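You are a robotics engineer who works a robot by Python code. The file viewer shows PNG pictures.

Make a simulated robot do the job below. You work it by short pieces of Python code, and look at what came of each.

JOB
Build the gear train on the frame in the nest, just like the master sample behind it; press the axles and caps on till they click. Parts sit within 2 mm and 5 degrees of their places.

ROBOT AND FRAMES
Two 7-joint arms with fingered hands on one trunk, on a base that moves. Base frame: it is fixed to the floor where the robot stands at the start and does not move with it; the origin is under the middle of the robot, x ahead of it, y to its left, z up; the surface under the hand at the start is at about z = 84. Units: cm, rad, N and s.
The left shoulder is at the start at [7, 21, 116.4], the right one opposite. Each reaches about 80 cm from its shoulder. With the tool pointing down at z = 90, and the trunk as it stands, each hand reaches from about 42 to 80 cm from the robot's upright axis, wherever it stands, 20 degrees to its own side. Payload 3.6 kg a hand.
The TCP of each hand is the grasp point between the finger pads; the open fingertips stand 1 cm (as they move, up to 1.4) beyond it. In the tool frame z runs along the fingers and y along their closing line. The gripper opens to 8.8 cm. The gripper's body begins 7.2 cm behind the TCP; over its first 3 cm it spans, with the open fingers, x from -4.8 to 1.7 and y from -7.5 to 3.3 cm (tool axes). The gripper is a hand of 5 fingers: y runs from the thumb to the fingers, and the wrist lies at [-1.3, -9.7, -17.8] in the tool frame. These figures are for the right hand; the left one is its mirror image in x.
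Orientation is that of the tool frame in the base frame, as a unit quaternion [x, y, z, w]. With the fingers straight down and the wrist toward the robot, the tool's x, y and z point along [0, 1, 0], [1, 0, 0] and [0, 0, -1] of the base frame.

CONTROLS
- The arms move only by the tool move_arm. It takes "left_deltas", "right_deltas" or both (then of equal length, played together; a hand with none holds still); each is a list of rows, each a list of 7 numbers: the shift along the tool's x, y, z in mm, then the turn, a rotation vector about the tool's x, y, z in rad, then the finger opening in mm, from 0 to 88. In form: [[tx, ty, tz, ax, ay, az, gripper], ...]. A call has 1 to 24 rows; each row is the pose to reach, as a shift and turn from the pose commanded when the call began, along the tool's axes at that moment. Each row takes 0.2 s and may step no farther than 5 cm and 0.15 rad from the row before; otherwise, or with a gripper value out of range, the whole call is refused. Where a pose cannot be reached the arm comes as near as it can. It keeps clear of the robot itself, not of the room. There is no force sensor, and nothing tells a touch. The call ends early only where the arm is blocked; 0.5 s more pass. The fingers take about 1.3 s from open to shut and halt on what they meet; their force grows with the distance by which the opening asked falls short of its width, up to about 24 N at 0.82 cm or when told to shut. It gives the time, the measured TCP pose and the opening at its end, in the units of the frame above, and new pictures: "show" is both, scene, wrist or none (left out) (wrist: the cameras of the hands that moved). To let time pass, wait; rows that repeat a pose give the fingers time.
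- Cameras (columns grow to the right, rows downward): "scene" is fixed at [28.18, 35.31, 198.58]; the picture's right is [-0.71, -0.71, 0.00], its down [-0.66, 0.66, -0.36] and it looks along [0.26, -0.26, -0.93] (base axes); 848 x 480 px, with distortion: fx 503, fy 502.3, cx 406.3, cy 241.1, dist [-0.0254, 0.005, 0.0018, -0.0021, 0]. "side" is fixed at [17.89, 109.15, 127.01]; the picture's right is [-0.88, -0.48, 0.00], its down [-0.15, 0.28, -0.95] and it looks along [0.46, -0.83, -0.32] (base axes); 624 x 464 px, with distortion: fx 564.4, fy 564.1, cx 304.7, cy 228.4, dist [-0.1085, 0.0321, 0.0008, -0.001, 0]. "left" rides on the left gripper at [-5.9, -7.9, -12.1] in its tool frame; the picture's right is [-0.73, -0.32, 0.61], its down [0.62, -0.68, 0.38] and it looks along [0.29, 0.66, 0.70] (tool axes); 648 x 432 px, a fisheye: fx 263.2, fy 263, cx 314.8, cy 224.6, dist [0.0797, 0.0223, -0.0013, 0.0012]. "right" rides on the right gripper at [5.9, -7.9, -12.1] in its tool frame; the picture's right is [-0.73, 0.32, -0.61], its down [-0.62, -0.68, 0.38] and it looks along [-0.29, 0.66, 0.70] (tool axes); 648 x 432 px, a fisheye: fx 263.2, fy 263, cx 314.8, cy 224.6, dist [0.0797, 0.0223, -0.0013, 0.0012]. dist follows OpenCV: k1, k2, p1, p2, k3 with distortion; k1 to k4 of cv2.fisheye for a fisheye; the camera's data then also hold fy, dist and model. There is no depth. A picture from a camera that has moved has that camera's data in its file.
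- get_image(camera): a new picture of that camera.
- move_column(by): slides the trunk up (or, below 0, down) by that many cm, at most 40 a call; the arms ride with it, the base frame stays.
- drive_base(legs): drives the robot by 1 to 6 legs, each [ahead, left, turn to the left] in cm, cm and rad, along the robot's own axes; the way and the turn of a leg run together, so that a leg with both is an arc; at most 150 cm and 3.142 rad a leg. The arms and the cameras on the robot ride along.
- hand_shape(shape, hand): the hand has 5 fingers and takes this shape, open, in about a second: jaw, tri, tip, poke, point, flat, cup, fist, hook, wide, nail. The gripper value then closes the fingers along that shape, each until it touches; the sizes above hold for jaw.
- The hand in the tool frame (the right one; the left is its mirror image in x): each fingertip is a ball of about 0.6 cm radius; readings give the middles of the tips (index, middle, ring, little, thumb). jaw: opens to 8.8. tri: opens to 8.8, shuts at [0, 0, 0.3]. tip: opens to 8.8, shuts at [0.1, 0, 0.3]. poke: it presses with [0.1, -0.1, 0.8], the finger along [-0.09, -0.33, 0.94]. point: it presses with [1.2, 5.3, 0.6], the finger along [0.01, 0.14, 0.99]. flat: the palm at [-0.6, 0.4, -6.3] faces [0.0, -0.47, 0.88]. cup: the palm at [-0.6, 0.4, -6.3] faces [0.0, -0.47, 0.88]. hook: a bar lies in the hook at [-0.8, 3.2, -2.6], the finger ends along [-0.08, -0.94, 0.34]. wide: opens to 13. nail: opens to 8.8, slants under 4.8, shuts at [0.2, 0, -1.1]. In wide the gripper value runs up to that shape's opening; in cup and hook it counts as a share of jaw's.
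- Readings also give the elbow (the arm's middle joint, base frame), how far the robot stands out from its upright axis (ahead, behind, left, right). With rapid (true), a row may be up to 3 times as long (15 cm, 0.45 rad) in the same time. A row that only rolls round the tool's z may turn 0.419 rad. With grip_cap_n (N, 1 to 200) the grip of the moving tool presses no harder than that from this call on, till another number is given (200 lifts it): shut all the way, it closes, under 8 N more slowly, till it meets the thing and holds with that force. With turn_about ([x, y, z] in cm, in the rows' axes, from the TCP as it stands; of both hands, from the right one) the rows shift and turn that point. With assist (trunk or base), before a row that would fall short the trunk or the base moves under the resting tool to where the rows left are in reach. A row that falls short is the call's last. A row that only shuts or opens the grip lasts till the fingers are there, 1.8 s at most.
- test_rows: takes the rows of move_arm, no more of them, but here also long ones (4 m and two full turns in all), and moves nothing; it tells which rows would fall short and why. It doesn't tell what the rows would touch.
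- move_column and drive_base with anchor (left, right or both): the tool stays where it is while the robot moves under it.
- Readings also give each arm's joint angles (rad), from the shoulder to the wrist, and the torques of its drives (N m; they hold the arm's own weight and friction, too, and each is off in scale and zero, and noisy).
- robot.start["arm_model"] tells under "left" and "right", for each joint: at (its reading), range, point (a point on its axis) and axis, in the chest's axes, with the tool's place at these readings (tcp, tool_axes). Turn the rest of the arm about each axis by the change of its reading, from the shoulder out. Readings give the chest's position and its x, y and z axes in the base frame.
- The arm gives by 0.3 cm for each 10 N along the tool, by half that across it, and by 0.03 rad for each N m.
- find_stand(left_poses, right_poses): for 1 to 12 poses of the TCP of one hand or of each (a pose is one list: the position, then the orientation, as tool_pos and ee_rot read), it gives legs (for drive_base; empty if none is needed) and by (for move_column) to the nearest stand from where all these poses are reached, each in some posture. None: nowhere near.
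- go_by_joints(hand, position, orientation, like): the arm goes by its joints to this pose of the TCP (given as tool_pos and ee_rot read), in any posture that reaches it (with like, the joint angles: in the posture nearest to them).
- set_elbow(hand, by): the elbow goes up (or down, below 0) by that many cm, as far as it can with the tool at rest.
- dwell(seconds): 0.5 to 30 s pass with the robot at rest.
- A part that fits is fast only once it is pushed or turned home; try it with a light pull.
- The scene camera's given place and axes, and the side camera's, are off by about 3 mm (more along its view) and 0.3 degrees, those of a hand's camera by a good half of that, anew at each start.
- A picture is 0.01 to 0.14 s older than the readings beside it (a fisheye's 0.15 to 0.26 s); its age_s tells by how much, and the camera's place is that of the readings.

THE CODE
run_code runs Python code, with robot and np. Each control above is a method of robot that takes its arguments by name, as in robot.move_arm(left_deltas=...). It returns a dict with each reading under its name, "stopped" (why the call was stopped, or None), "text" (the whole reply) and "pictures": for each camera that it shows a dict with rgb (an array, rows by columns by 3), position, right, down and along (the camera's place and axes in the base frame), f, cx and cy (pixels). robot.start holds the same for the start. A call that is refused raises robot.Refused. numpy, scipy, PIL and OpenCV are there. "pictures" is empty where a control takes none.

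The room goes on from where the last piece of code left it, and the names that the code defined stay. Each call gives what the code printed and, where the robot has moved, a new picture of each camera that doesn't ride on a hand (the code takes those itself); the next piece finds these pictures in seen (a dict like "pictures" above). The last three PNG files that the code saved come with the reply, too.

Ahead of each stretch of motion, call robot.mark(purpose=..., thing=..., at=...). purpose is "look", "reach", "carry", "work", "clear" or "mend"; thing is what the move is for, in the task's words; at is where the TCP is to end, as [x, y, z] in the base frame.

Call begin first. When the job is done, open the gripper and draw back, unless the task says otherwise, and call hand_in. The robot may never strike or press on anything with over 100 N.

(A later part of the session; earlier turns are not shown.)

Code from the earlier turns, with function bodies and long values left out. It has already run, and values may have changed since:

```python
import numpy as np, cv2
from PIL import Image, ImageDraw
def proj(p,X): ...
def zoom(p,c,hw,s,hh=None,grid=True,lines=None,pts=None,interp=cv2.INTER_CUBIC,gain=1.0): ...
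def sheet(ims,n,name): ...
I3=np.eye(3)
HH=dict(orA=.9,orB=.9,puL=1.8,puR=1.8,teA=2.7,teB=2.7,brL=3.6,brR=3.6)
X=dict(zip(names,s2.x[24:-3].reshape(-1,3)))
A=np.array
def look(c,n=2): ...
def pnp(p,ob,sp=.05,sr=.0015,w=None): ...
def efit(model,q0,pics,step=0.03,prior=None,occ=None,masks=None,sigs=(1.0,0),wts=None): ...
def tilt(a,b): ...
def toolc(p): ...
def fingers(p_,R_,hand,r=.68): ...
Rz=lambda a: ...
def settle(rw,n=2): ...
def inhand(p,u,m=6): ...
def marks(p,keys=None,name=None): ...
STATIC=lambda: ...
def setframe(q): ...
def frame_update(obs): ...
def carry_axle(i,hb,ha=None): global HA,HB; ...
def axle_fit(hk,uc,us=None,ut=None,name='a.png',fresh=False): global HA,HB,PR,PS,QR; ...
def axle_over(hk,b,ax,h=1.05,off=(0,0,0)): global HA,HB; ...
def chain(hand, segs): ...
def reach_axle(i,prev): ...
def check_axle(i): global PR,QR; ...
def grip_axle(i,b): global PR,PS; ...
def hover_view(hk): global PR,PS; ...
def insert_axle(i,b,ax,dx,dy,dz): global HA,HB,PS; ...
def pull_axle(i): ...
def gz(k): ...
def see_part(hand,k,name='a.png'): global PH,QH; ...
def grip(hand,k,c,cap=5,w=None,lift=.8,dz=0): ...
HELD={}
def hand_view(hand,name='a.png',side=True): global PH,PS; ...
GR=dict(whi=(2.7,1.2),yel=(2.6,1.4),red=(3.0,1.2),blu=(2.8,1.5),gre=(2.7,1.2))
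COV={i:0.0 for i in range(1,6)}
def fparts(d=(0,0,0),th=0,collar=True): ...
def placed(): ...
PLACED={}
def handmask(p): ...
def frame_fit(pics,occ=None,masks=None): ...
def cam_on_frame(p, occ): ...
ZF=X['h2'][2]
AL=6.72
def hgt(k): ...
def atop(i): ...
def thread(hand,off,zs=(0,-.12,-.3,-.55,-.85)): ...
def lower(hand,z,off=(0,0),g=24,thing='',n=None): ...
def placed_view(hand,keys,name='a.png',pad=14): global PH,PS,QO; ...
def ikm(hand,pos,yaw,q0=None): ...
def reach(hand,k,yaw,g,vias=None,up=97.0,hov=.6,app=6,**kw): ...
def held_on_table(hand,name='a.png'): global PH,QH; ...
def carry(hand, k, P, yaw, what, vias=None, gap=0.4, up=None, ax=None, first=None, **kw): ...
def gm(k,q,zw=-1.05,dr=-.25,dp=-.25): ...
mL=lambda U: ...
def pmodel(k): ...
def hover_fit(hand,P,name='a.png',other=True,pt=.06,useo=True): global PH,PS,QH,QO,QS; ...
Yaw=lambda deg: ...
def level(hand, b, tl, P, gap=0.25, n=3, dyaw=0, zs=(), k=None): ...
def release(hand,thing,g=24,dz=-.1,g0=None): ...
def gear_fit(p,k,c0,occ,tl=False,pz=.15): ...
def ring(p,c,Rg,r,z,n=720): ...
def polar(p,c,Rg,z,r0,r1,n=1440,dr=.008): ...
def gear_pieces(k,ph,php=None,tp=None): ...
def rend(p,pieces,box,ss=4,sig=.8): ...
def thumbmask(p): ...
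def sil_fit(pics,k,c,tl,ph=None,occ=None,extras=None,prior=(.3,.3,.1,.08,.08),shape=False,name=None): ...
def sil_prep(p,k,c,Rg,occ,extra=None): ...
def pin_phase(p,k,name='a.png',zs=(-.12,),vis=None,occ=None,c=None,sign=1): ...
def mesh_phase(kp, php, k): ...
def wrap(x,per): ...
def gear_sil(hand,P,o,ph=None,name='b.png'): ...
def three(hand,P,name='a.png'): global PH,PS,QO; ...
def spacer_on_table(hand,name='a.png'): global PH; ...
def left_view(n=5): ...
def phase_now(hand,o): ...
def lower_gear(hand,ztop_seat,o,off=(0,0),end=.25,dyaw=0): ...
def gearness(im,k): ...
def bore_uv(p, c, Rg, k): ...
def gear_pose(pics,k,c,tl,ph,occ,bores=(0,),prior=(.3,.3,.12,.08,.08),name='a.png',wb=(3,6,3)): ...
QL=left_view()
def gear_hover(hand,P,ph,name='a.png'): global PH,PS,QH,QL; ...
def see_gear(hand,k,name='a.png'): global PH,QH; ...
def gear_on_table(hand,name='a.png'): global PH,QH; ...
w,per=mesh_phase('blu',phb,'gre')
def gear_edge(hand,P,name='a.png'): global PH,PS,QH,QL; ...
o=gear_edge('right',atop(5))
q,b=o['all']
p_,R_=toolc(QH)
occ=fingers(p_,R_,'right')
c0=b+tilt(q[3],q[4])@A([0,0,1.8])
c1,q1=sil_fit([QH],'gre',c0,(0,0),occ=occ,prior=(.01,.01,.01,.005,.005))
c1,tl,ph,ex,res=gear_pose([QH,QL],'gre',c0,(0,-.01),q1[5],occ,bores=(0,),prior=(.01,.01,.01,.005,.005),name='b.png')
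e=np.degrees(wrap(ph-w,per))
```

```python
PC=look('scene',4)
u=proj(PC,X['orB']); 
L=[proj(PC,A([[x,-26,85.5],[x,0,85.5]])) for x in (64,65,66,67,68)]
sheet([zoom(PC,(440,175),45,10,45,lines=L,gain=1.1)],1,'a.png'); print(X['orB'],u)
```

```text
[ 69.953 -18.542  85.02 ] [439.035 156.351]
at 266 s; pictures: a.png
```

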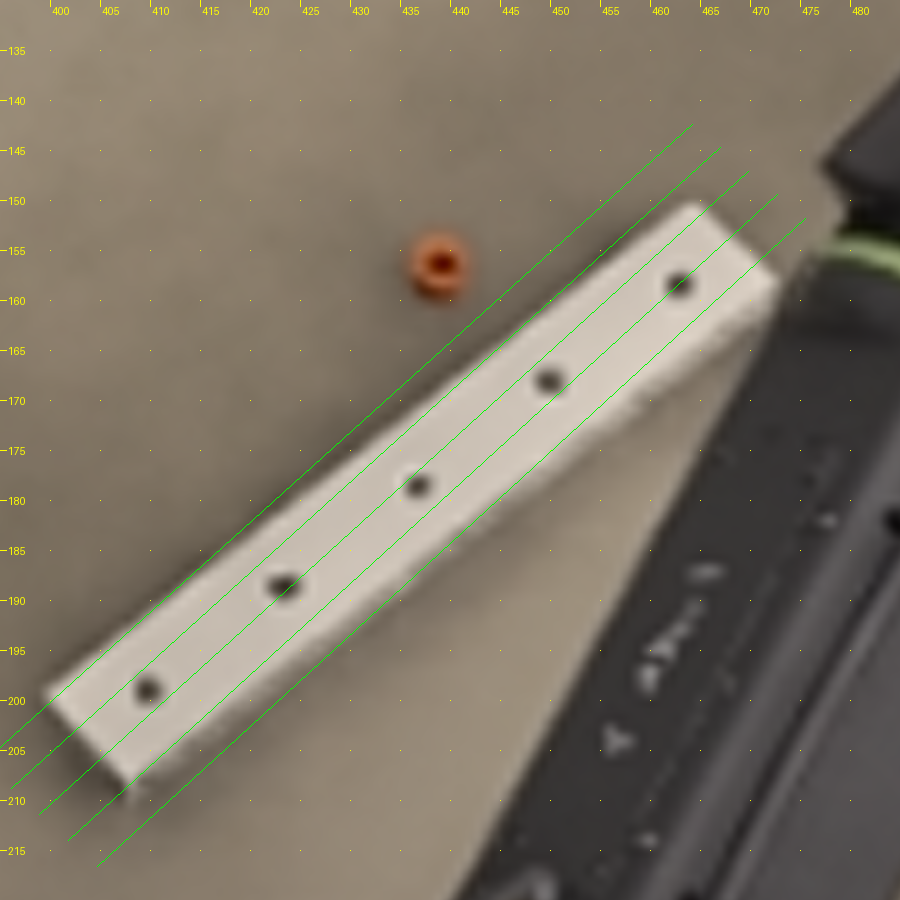

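```python
GC=A([0.0,-0.05,0])
if reach('right','orB',40,24,vias=[[58,3,96.3]],up=96.3,hov=.9):
    c=see_part('right','orB')
```

```text
16 rows
t270.2 right pos [ 70.056 -18.459  85.866] rd [70.11, -18.41, 85.88] yaw 40.3 z [ 0.001  0.005 -1.   ] open 2.55 tips [0.69, 1.82, 0.33] [-0.72, 1.81, 0.31] [0.02, -1.88, 0.23] q [1.454, 1.134, -1.991, 1.433, 2.0, -0.442, -0.595] tq [11.8, 1.59, 5.04, -1.3, 0.22, 0.42, 0.49] chest [11.65, 11.21, 121.29] 
orB [ 69.89  -18.527  85.02 ] map [ 69.953 -18.542  85.02 ] in tool [ 0.055 -0.126  0.836] []
at 270 s; pictures: scene, side, a.png
```

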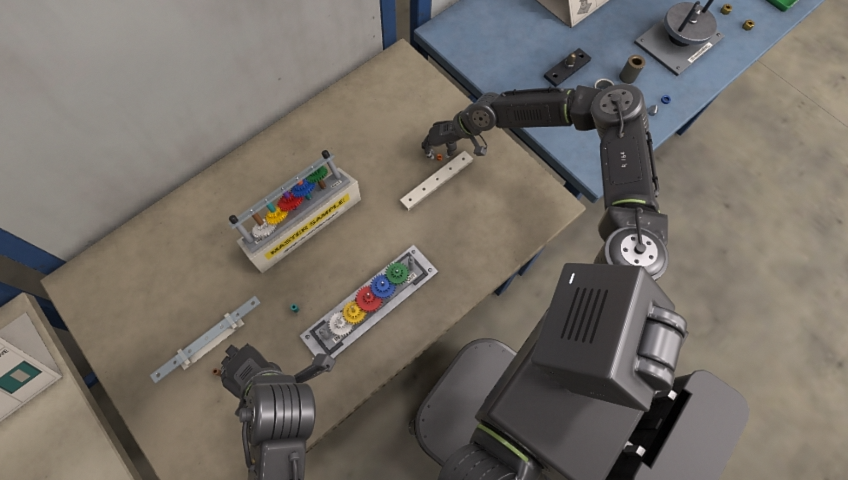

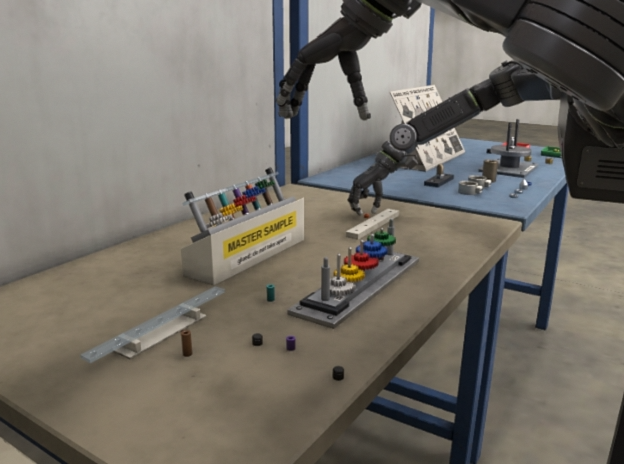

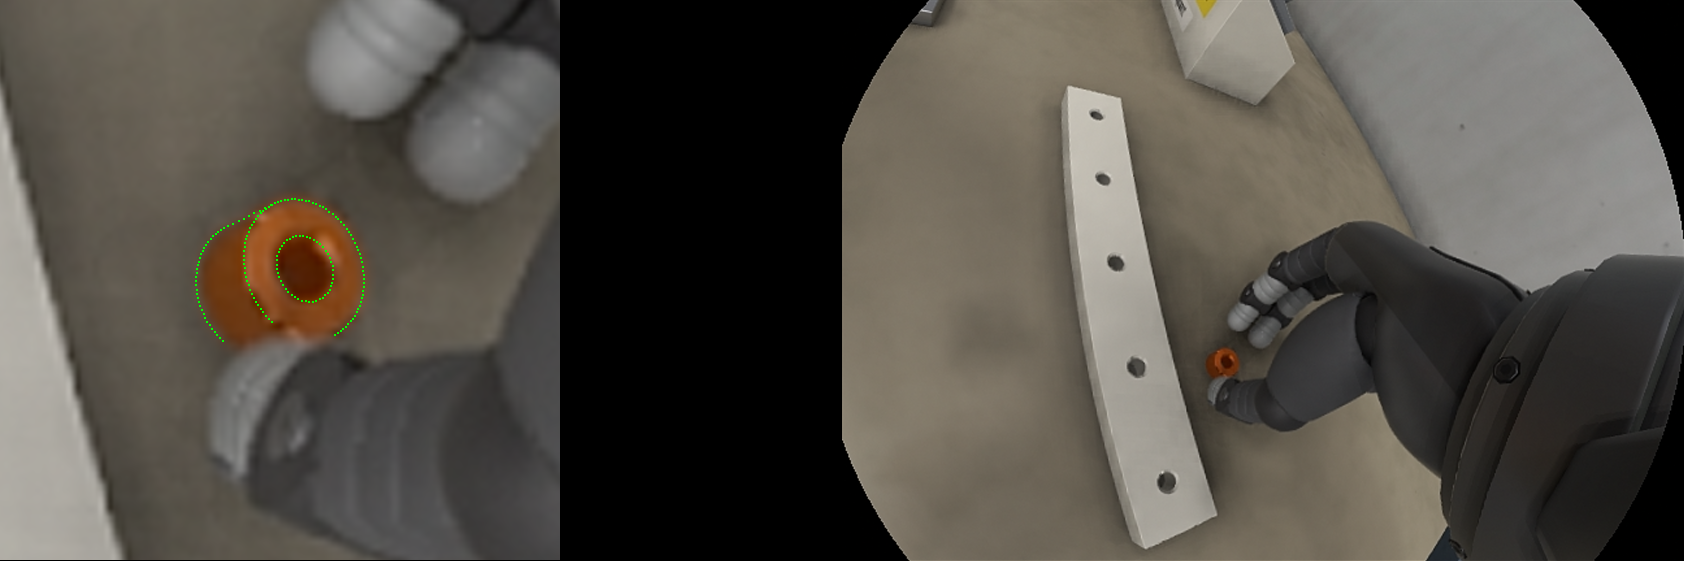

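```python
GC=A([0.02,0.03,0])
grip('right','orB',c,cap=3,w=19,dz=.02)
q=spacer_on_table('right','b.png')
if np.abs(q[3:]).max()<.12 and carry('right','orB',atop(4),28,'orange spacer onto axle 4',gap=.4,up=96.3,first=93,vias=[[60,2]],rad=[4,6,1.6]):
    o=hover_fit('right',atop(4),useo=False)
```

```text
t272.2 right pos [ 69.965 -18.53   85.177] rd [69.93, -18.63, 85.16] yaw 40.2 z [ 0.004  0.005 -1.   ] open 0.72 tips [0.72, 0.7, 0.45] [-0.84, 0.89, 0.36] [-0.01, -1.06, 0.17] q [1.428, 1.129, -1.981, 1.419, 2.012, -0.428, -0.616] tq [11.32, 2.28, 5.25, -1.04, 0.31, 0.44, 0.43] chest [11.65, 11.22, 121.29] 
held at ('orB', array([ 0.051, -0.055,  0.157]))
held ('orB', array([-0.101,  0.062,  0.167])) [ 0.187 -0.04   0.002 -0.044 -0.037]
17 rows
t276.5 right pos [54.158 16.857 94.592] rd [54.17, 16.82, 94.57] yaw 27.9 z [-0.004 -0.    -1.   ] open 0.57 tips [0.78, 0.77, 0.45] [-0.8, 0.8, 0.29] [-0.01, -1.1, 0.32] q [1.614, 0.464, -1.911, 2.171, 0.742, -1.215, 1.578] tq [12.03, 1.05, 5.18, -0.13, -0.35, 0.15, 0.44] chest [11.67, 11.54, 120.7] 
 cam on frame [ 0.024 -0.076 -0.116]
 pnp left [ 0.007  0.06   0.011  0.302 -0.001 -0.079] rms 0.05 4
 cam on frame [-0.026  0.021  0.003]
hand q [ 0.046  0.093 -0.032 -0.088  0.041] bottom-rod top [ 0.055 -0.016  0.363] top in tool [-0.04   0.146  0.198]
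hand+side q [-0.02   0.093  0.05  -0.088  0.057] bottom-rod top [-0.025 -0.016  0.445] top in tool [-0.01   0.087  0.117]
at 277 s; pictures: scene, side, b.png, a.png
```

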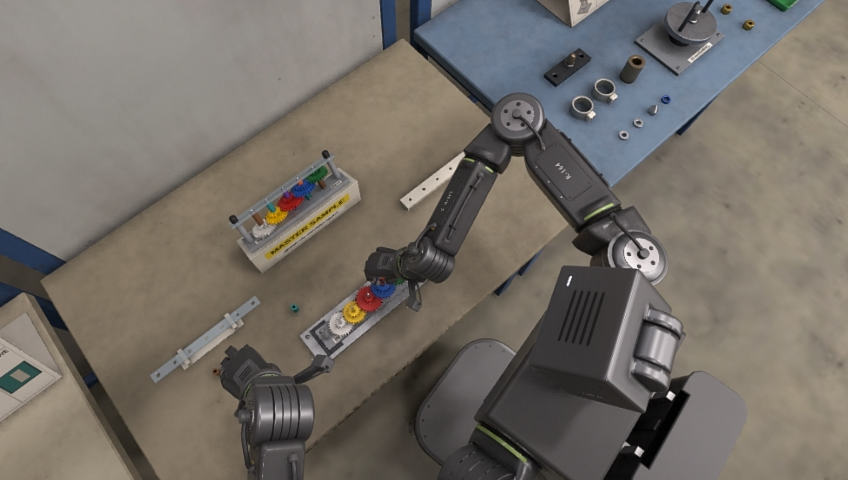

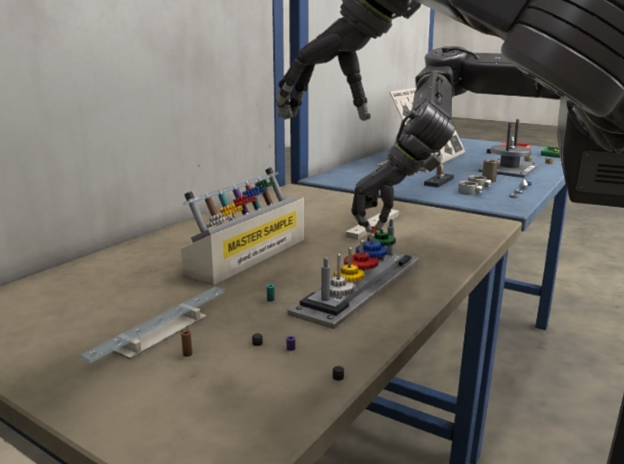

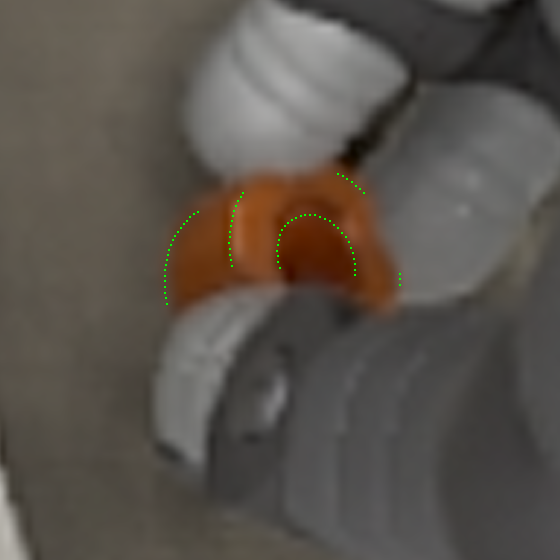

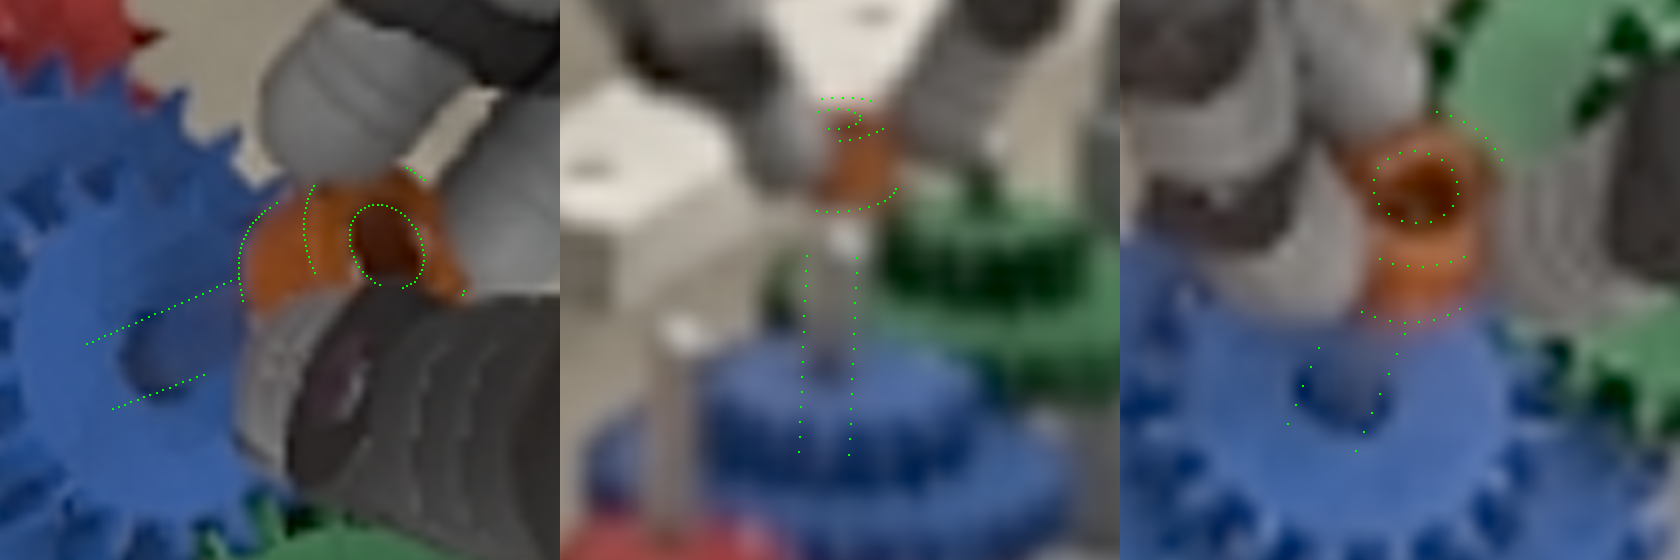

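```python
level('right',atop(4)+[.02,.02,.4],(-.07,.04),atop(4),gap=.2,n=2)
o=hover_fit('right',atop(4),useo=False)
```

```text
t277.5 right pos [54.201 16.861 94.24 ] rd [54.16, 16.82, 94.33] yaw 27.8 z [ 0.034  0.069 -0.997] open 0.57 tips [0.78, 0.77, 0.45] [-0.8, 0.8, 0.29] [-0.01, -1.1, 0.32] q [1.578, 0.506, -1.916, 2.211, 0.62, -1.196, 1.632] tq [11.95, 0.96, 5.26, 0.13, -0.38, 0.04, 0.48] chest [11.67, 11.55, 120.7] 
 cam on frame [-0.132 -0.21   0.157]
 pnp left [ 0.015  0.052 -0.001  0.274 -0.059 -0.072] rms 0.04 4
 cam on frame [-0.166  0.107 -0.042]
hand q [ 0.009 -0.046 -0.027 -0.005  0.005] bottom-rod top [-0.012 -0.083  0.225] top in tool [-0.053  0.108  0.184]
hand+side q [-0.018 -0.046  0.007  0.003  0.008] bottom-rod top [-0.042 -0.076  0.259] top in tool [-0.038  0.086  0.149]
at 278 s; pictures: scene, side, a.png
```

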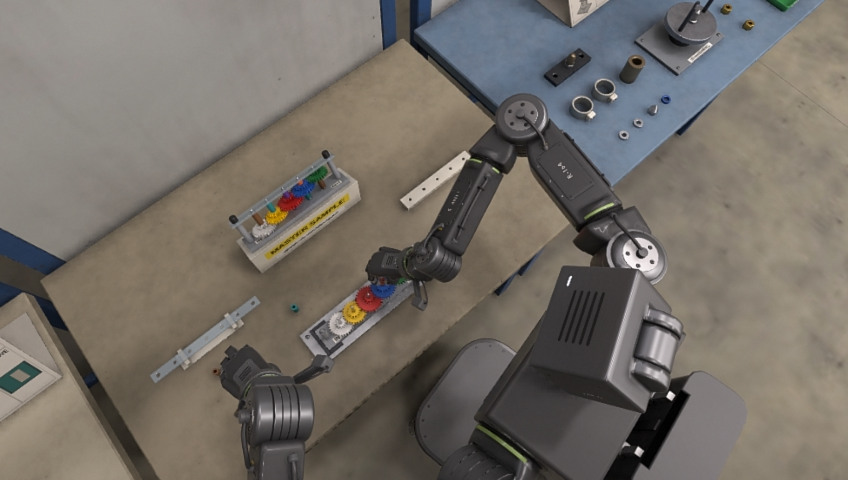

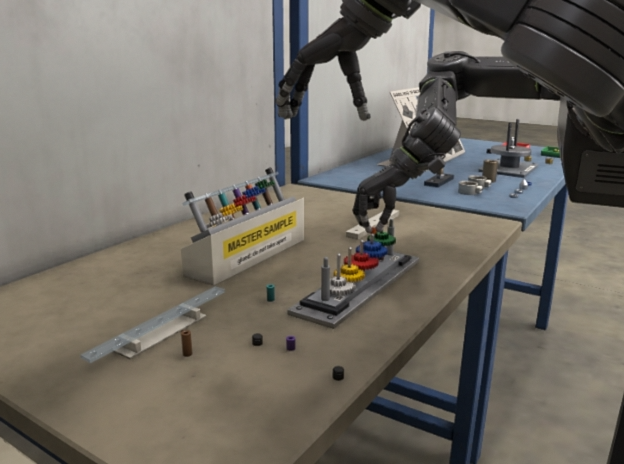

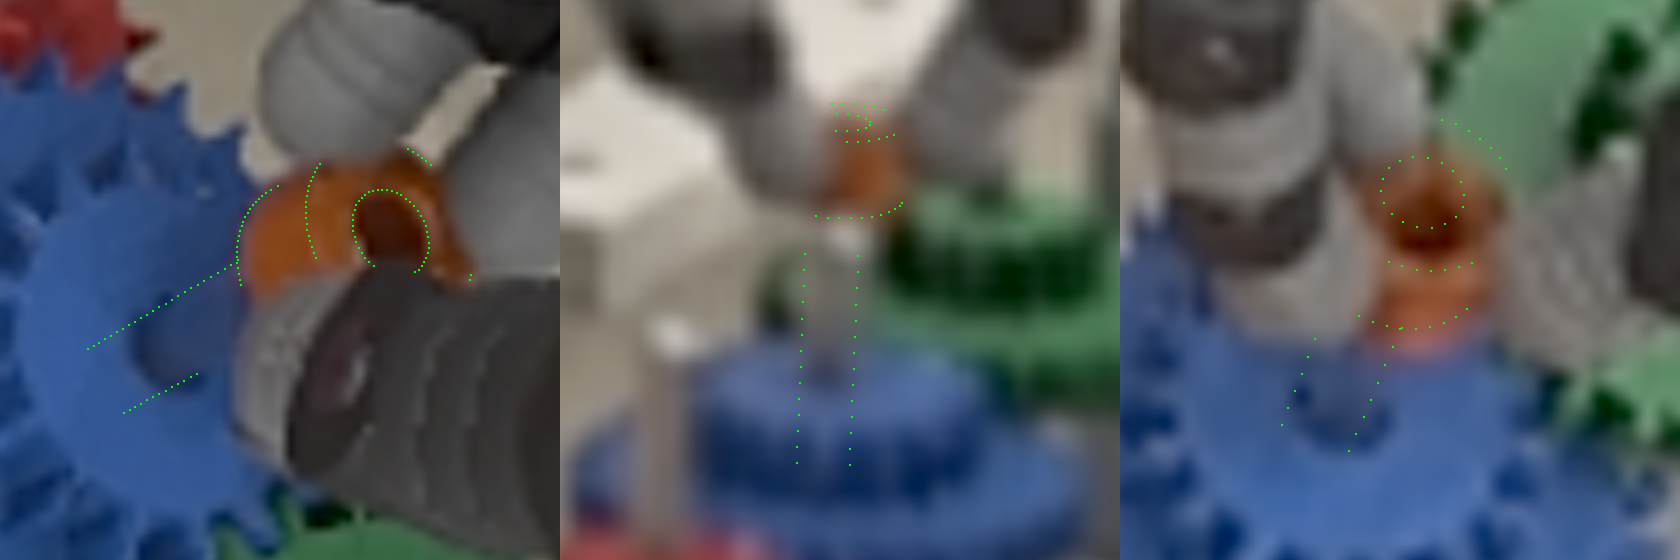

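```python
HELD['right']=('orB',A([-.045,.095,.165]))
thread('right',[-.01,-.07],zs=(-.1,-.27,-.5,-.85))
o=hover_fit('right',atop(4),useo=False)
```

```text
t278.9 right pos [54.133 16.848 93.47 ] rd [54.19, 16.88, 93.52] yaw 27.8 z [ 0.034  0.068 -0.997] open 0.61 tips [0.78, 0.77, 0.45] [-0.8, 0.8, 0.29] [-0.07, -1.14, 0.21] q [1.557, 0.501, -1.925, 2.201, 0.593, -1.192, 1.637] tq [12.32, 0.38, 5.53, 0.17, -0.33, 0.08, 0.45] chest [11.67, 11.54, 120.7] 
 cam on frame [ 0.035 -0.069 -0.027]
 pnp left [ 0.003  0.054 -0.001  0.316 -0.008 -0.07 ] rms 0.04 4
 cam on frame [-0.007  0.025  0.032]
hand q [ 0.047  0.038 -0.029 -0.043  0.005] bottom-rod top [ 0.052 -0.002 -0.713] top in tool [-0.035  0.152  0.198]
hand+side q [-0.007  0.038  0.031 -0.057  0.006] bottom-rod top [-0.002 -0.015 -0.652] top in tool [-0.007  0.108  0.136]
at 279 s; pictures: scene, side, a.png
```

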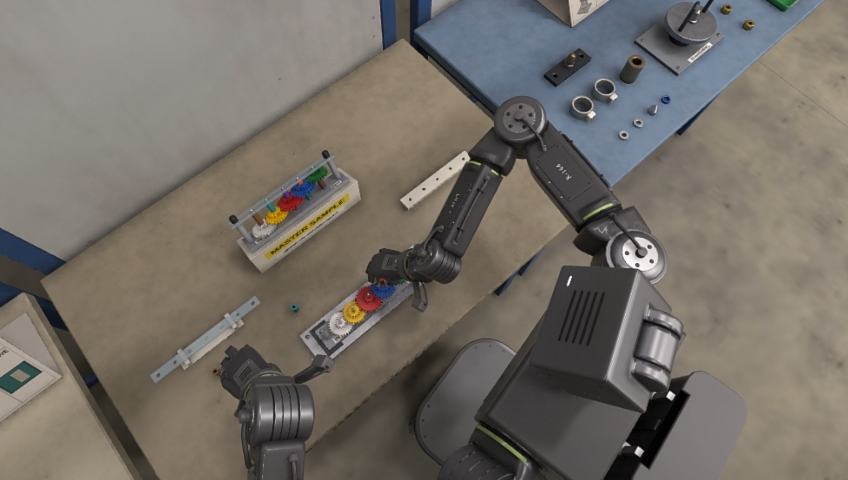

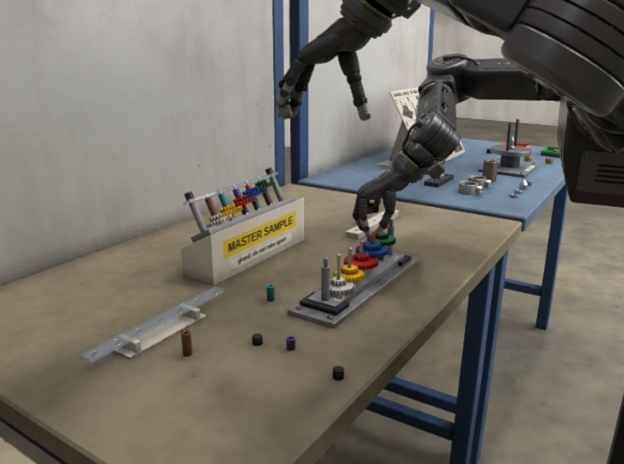

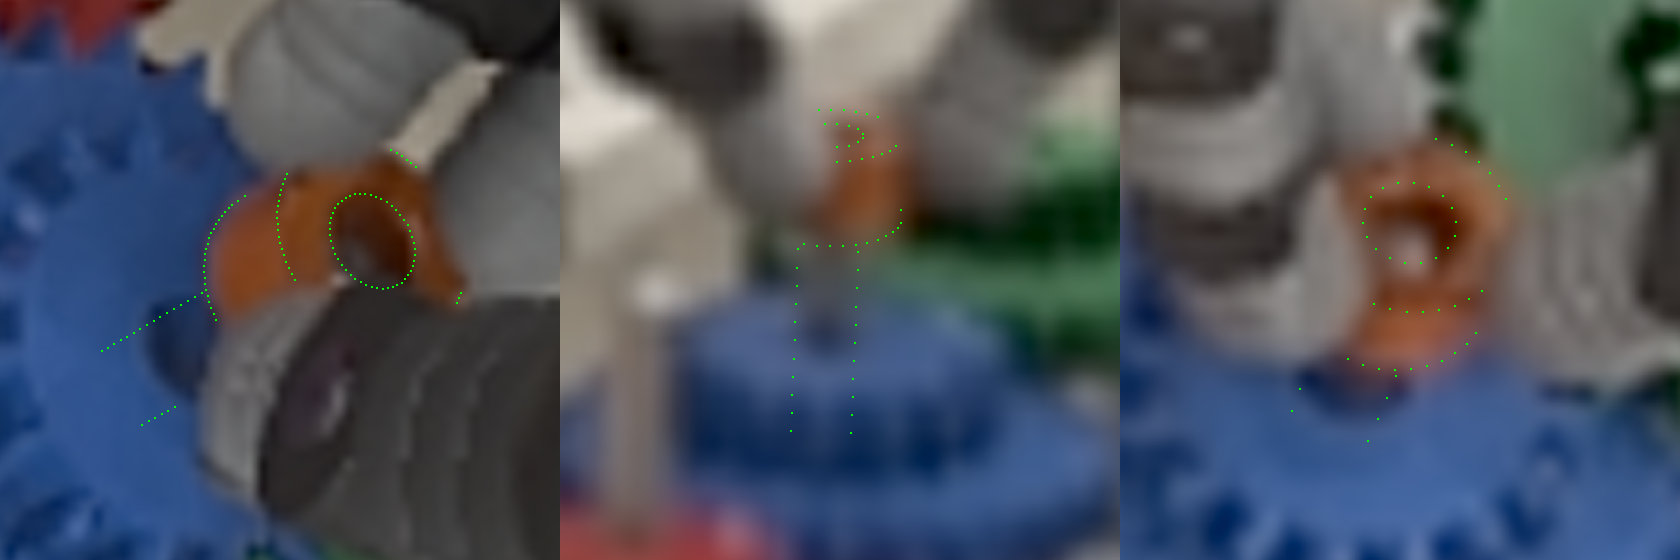

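```python
lower('right',92.5,(0,0),n=3)
release('right','orange spacer on axle 4',g=22,dz=-.03)
PLACED['orB']=(4,4.7); COV[4]=5.6
placed_view('right',['orB'],pad=12,name='b.png')
GC=A([0.0,0.05,0])
if reach('right','teA',33,26,up=96.3,hov=.7,app=9,rad=[2,4],gw=(.3,.8)):
    c=see_part('right','teA')
```

```text
t279.9 right pos [54.035 16.928 92.464] rd [54.01, 16.85, 92.42] yaw 27.8 z [ 0.034  0.068 -0.997] open 0.76 tips [0.78, 0.77, 0.45] [-0.8, 0.8, 0.29] [0.09, -1.12, 0.2] q [1.534, 0.497, -1.934, 2.189, 0.565, -1.187, 1.641] tq [12.12, 0.14, 5.2, -0.2, -0.42, 0.12, 0.48] chest [11.67, 11.54, 120.7] 
t281.7 right pos [54.136 16.909 92.544] rd [54.11, 16.89, 92.5] yaw 27.8 z [ 0.035  0.068 -0.997] open 2.12 tips [0.83, 1.64, 0.45] [-0.83, 1.65, 0.24] [-0.06, -1.73, 0.24] q [1.532, 0.496, -1.936, 2.187, 0.564, -1.187, 1.641] tq [12.51, 0.65, 5.24, 0.27, -0.36, 0.07, 0.45] chest [11.67, 11.54, 120.7] 
13 rows
t284.5 right pos [65.527 33.957 86.879] rd [65.53, 33.97, 86.85] yaw 33.0 z [-0.002  0.    -1.   ] open 2.46 tips [0.82, 1.84, 0.38] [-0.7, 1.92, 0.35] [0.05, -1.86, 0.15] q [1.253, -0.091, -1.655, 1.094, 0.771, -0.956, 0.988] tq [14.65, -1.82, 4.82, 0.06, -0.14, 0.43, 0.42] chest [11.68, 11.6, 120.82] 
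 pnp right [-0.031  0.035 -0.068  0.076  0.067 -0.014] rms 0.07 3
teA [65.731 34.001 86.824] map [65.72  33.977 86.824] in tool [-0.091  0.293  0.079] ['brL', 'puL', 'c1']
at 285 s; pictures: scene, side, b.png, a.png
```

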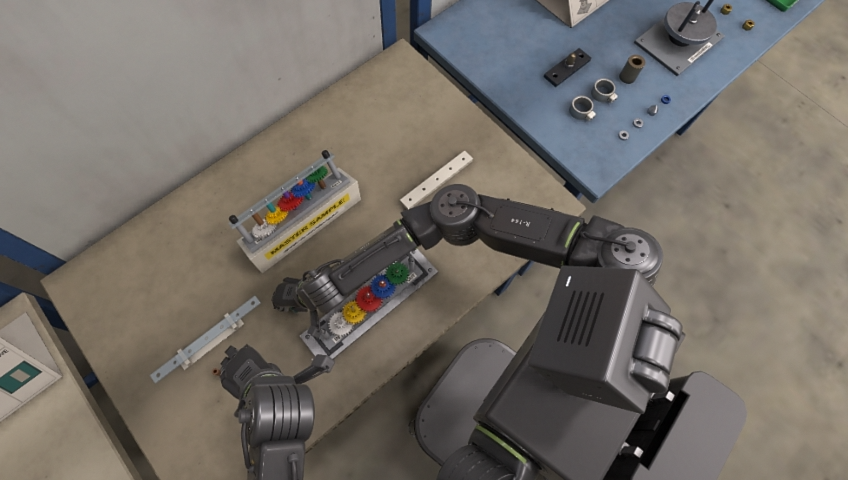

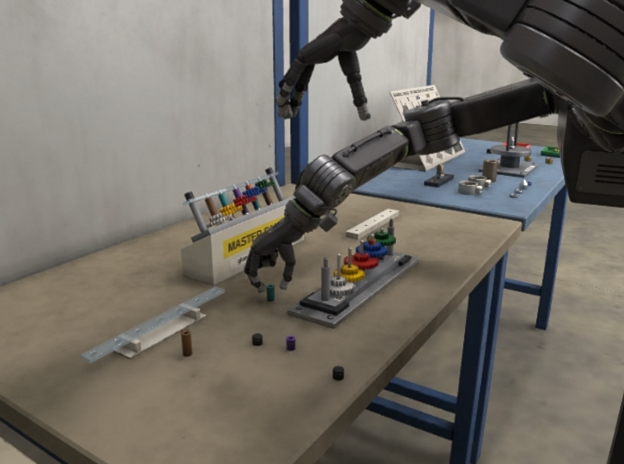

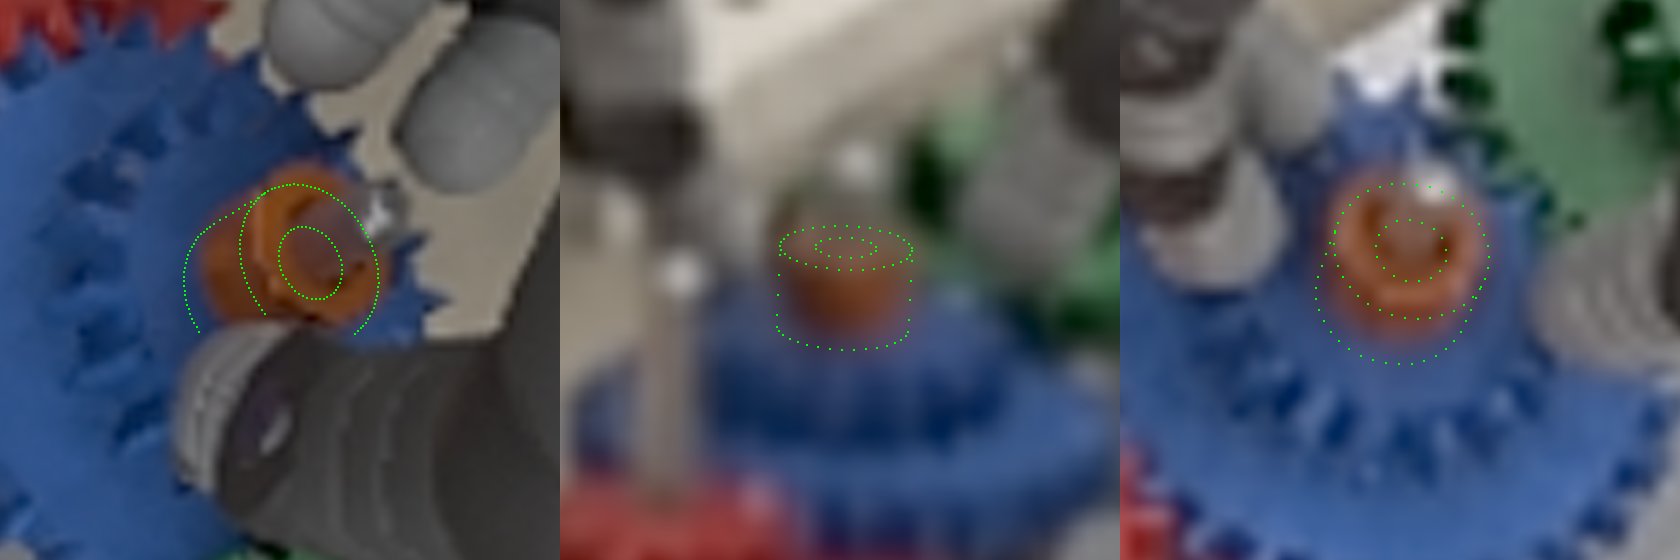

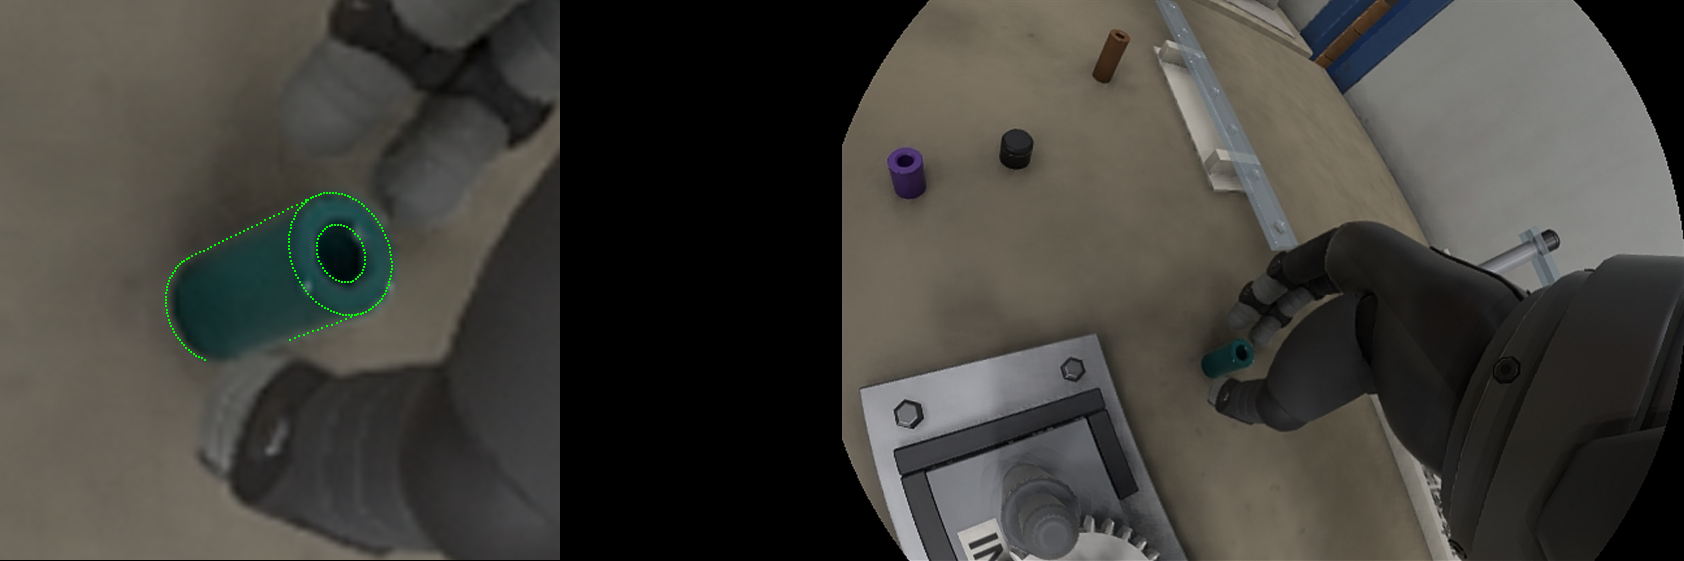

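```python
PHP=look('right',6); QHP=pnp(PHP,marks(PHP,['brL','puL','c1']))
QL=left_view(8); PS=look('side',8); PC=look('scene',8)
def stack_z(k,pics,occ=()):
    i,z=PLACED[k]; c=X[f'h{i}']+[0,0,z+hgt(k)]
    cy=[(.7,-HH[k],0,.42)] if k in HH else [(GR[k][1]-.255,-1.1,0,.42,'ti'),(GR[k][0]-.245,-1.8,-1.1,0,'t')]
    m=lambda q:[(c+q,I3,cy)]
    oth=[pp for kk,pp in zip(PLACED,placed()) if kk!=k]
    q=efit(m,[0,0,.05],pics,step=.04,prior=[.04,.04,.3],occ=oth+list(occ)+[(X[f'h{j}'],I3,[(.3,0,AL,0)]) for j in range(1,6)],sigs=(.7,0)); return q,m(q)
for k in ('whi','yel','red','blu','gre','orB'):
    print(k,[stack_z(k,pp)[0] for pp in ([QL],[PS],[QL,PS])])
sheet([zoom(QL,proj(QL,X['h4']+[0,0,5]),30,12,30,grid=False,gain=1.3),zoom(PS,proj(PS,X['h4']+[0,0,5]),24,15,24,grid=False,gain=1.3)],2,'a.png')
Image.fromarray(zoom(QHP,(300,100),70,6,100,grid=False,gain=1.2)).save('b.png')
```

```text
pnp right [-0.032  0.035 -0.066  0.072  0.067 -0.013] rms 0.07 3
 pnp left [ 0.002  0.056 -0.005  0.29  -0.016 -0.089] rms 0.07 4
whi [array([-0.099,  0.085,  0.472]), array([-0.056, -0.023,  0.089]), array([-0.028,  0.027,  0.113])]
yel [array([-0.036,  0.005,  0.028]), array([-0.094, -0.046,  0.081]), array([-0.057,  0.014,  0.099])]
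red [array([0.005, 0.006, 0.08 ]), array([-0.   ,  0.002,  0.047]), array([ 0.012, -0.004,  0.049])]
blu [array([-0.029, -0.016,  0.057]), array([-0.043, -0.015,  0.022]), array([-0.026, -0.028,  0.031])]
gre [array([ 0.009, -0.004,  0.092]), array([0.016, 0.007, 0.063]), array([ 0.016, -0.018,  0.067])]
orB [array([-0.007, -0.002,  0.059]), array([-0.033, -0.013,  0.066]), array([-0.015, -0.001,  0.065])]
at 285 s; pictures: a.png, b.png
```

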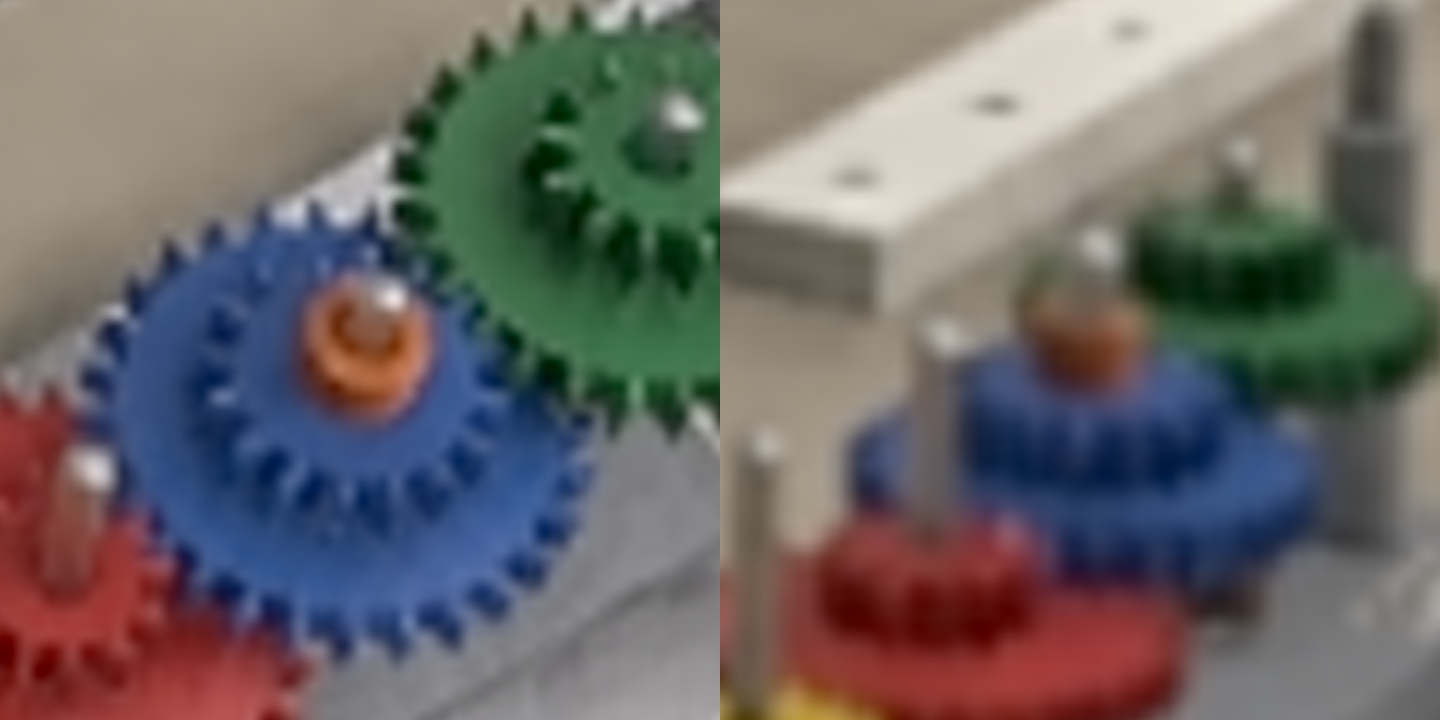

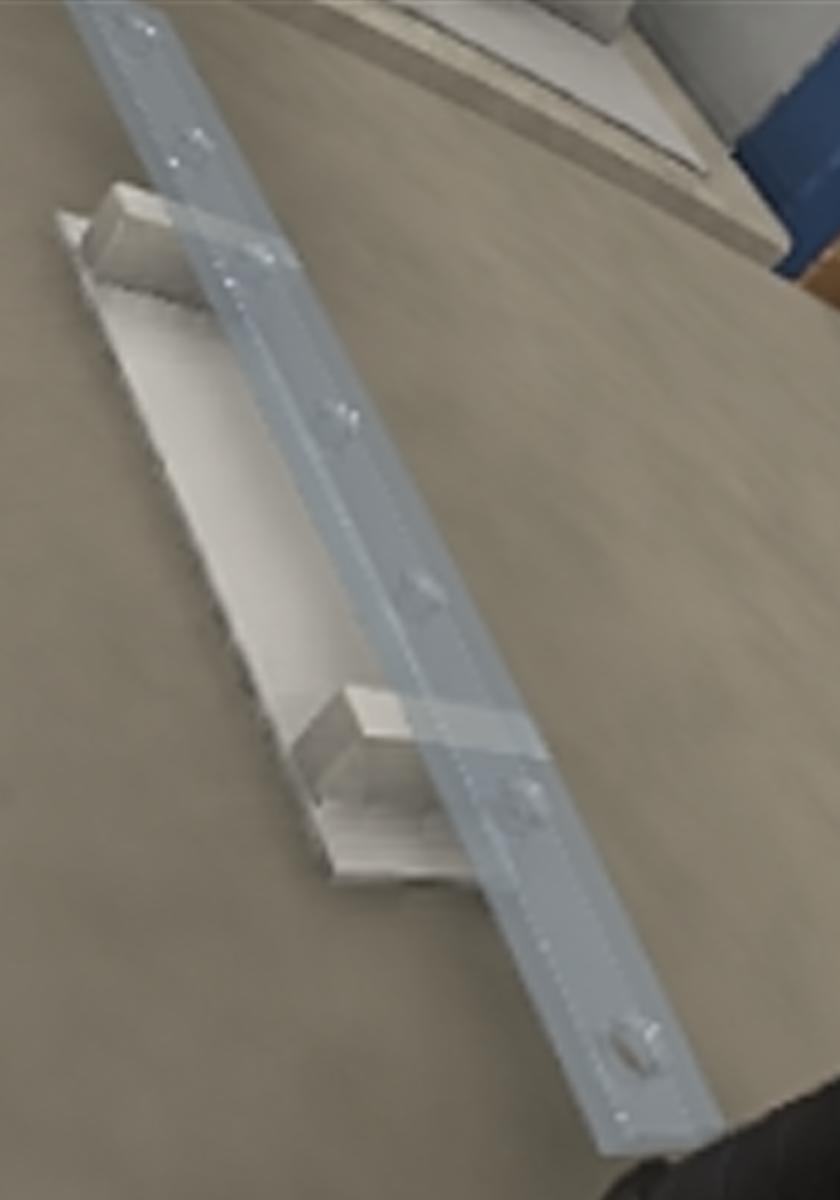

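```python
GC=A([0.04,0.06,0])
grip('right','teA',c,cap=3,w=19,dz=-.1)
q=spacer_on_table('right','b.png')
if np.abs(q[3:]).max()<.12 and carry('right','teA',atop(2),28,'teal spacer onto axle 2',gap=.4,up=97.3,rad=[3,1.6]):
    o=hover_fit('right',atop(2),useo=False)
```

```text
t286.7 right pos [65.906 33.933 86.065] rd [65.88, 34.0, 86.02] yaw 33.0 z [-0.001 -0.    -1.   ] open 0.63 tips [0.83, 0.88, 0.38] [-0.8, 0.75, 0.23] [0.01, -1.05, 0.24] q [1.223, -0.098, -1.63, 1.065, 0.75, -0.948, 0.96] tq [14.87, -1.55, 4.5, 0.35, -0.13, 0.34, 0.45] chest [11.68, 11.64, 120.67] 
held at ('teA', array([ 0.152, -0.111, -0.759]))
held ('teA', array([ 0.069,  0.052, -0.736])) [ 0.182  0.019  0.007 -0.04  -0.015]
12 rows
t289.2 right pos [55.011 25.024 95.448] rd [54.95, 24.99, 95.56] yaw 28.2 z [ 0.002  0.001 -1.   ] open 0.52 tips [0.71, 0.85, 0.39] [-0.8, 0.75, 0.23] [-0.03, -1.13, 0.28] q [1.56, 0.218, -1.808, 1.936, 0.803, -1.267, 1.536] tq [13.44, 0.06, 5.88, -0.66, -0.23, 0.17, 0.41] chest [11.55, 11.5, 120.91] 
 cam on frame [-0.101 -0.081  0.164]
 pnp left [ 0.002  0.049  0.002  0.306  0.002 -0.037] rms 0.06 3
 cam on frame [0.012 0.013 0.044]
hand q [-0.023  0.014 -0.018 -0.09  -0.049] bottom-rod top [ 0.162 -0.34   0.537] top in tool [ 0.092  0.038 -0.719]
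hand+side q [ 0.014  0.011 -0.061 -0.092 -0.042] bottom-rod top [ 0.179 -0.349  0.494] top in tool [ 0.072  0.07  -0.676]
at 289 s; pictures: scene, side, b.png, a.png
```

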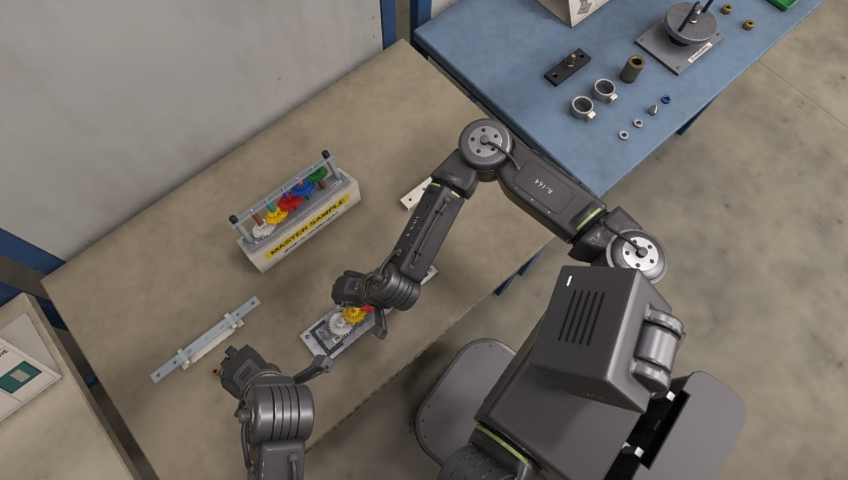

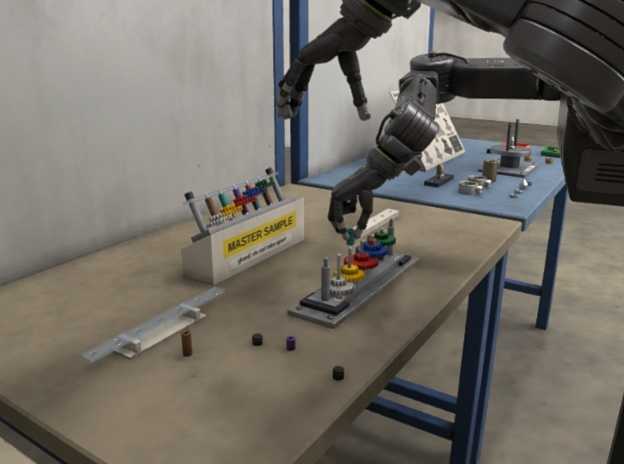

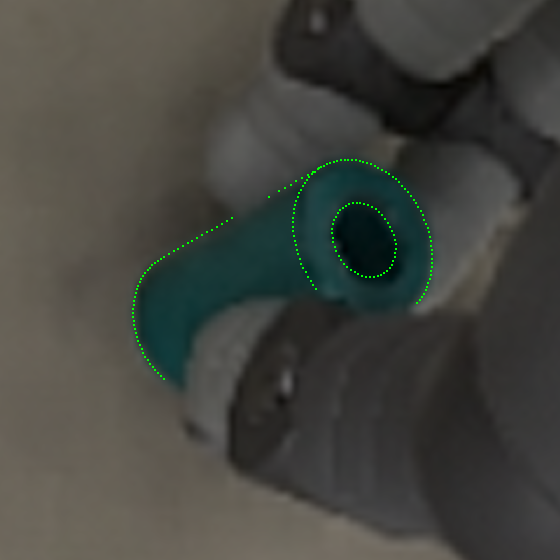

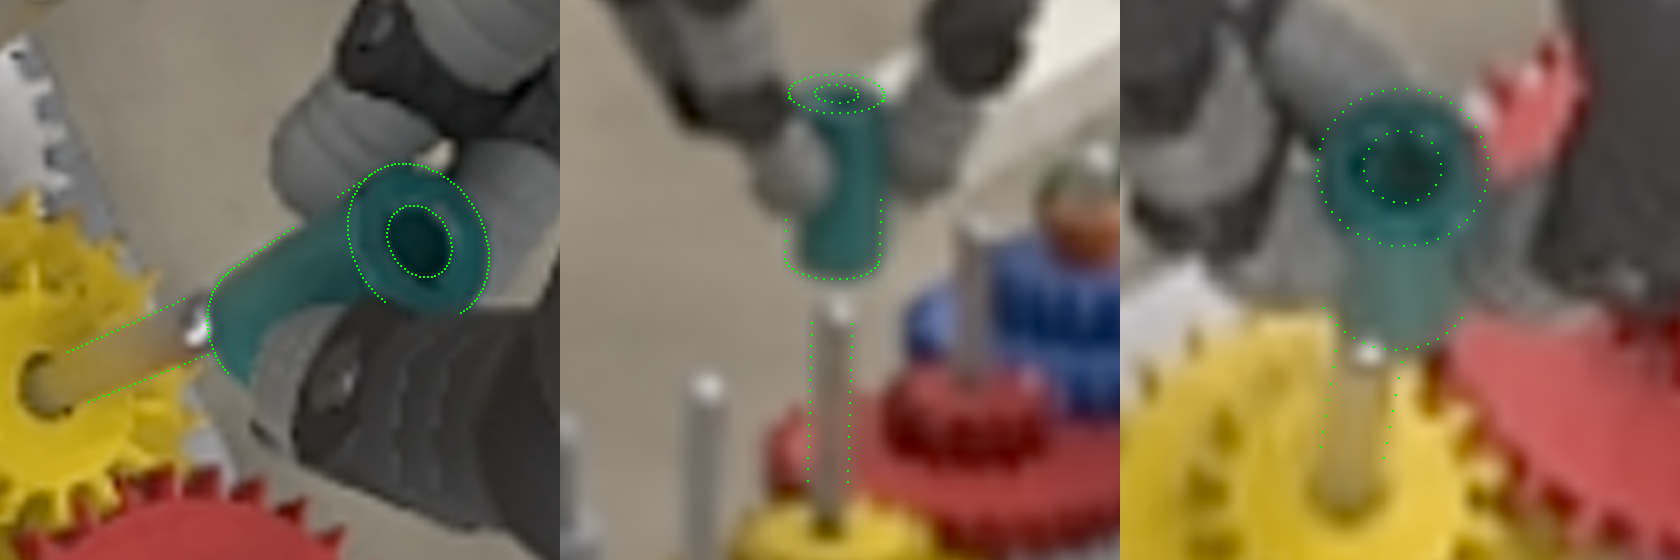

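```python
level('right',atop(2)+[.17,-.345,.51],(-.09,-.045),atop(2),gap=.22)
o=hover_fit('right',atop(2),useo=False)
```

```text
t290.3 right pos [54.888 25.234 95.266] rd [54.87, 25.13, 95.16] yaw 28.2 z [-0.042  0.09  -0.995] open 0.48 tips [0.74, 0.73, 0.46] [-0.68, 0.79, 0.33] [0.0, -1.07, 0.34] q [1.553, 0.269, -1.805, 1.958, 0.796, -1.176, 1.571] tq [13.01, 0.88, 6.0, -0.39, -0.33, 0.17, 0.43] chest [11.64, 11.46, 120.58] 
 cam on frame [-0.103 -0.162 -0.006]
 pnp left [-0.001  0.05  -0.002  0.311 -0.001 -0.052] rms 0.07 3
 cam on frame [-0.002  0.027  0.016]
hand q [ 0.006 -0.081 -0.029  0.06   0.014] bottom-rod top [-0.107  0.09   0.271] top in tool [ 0.001  0.021 -0.671]
hand+side q [-0.022 -0.087  0.007  0.061  0.016] bottom-rod top [-0.14   0.088  0.307] top in tool [ 0.013 -0.007 -0.706]
at 290 s; pictures: scene, side, a.png
```

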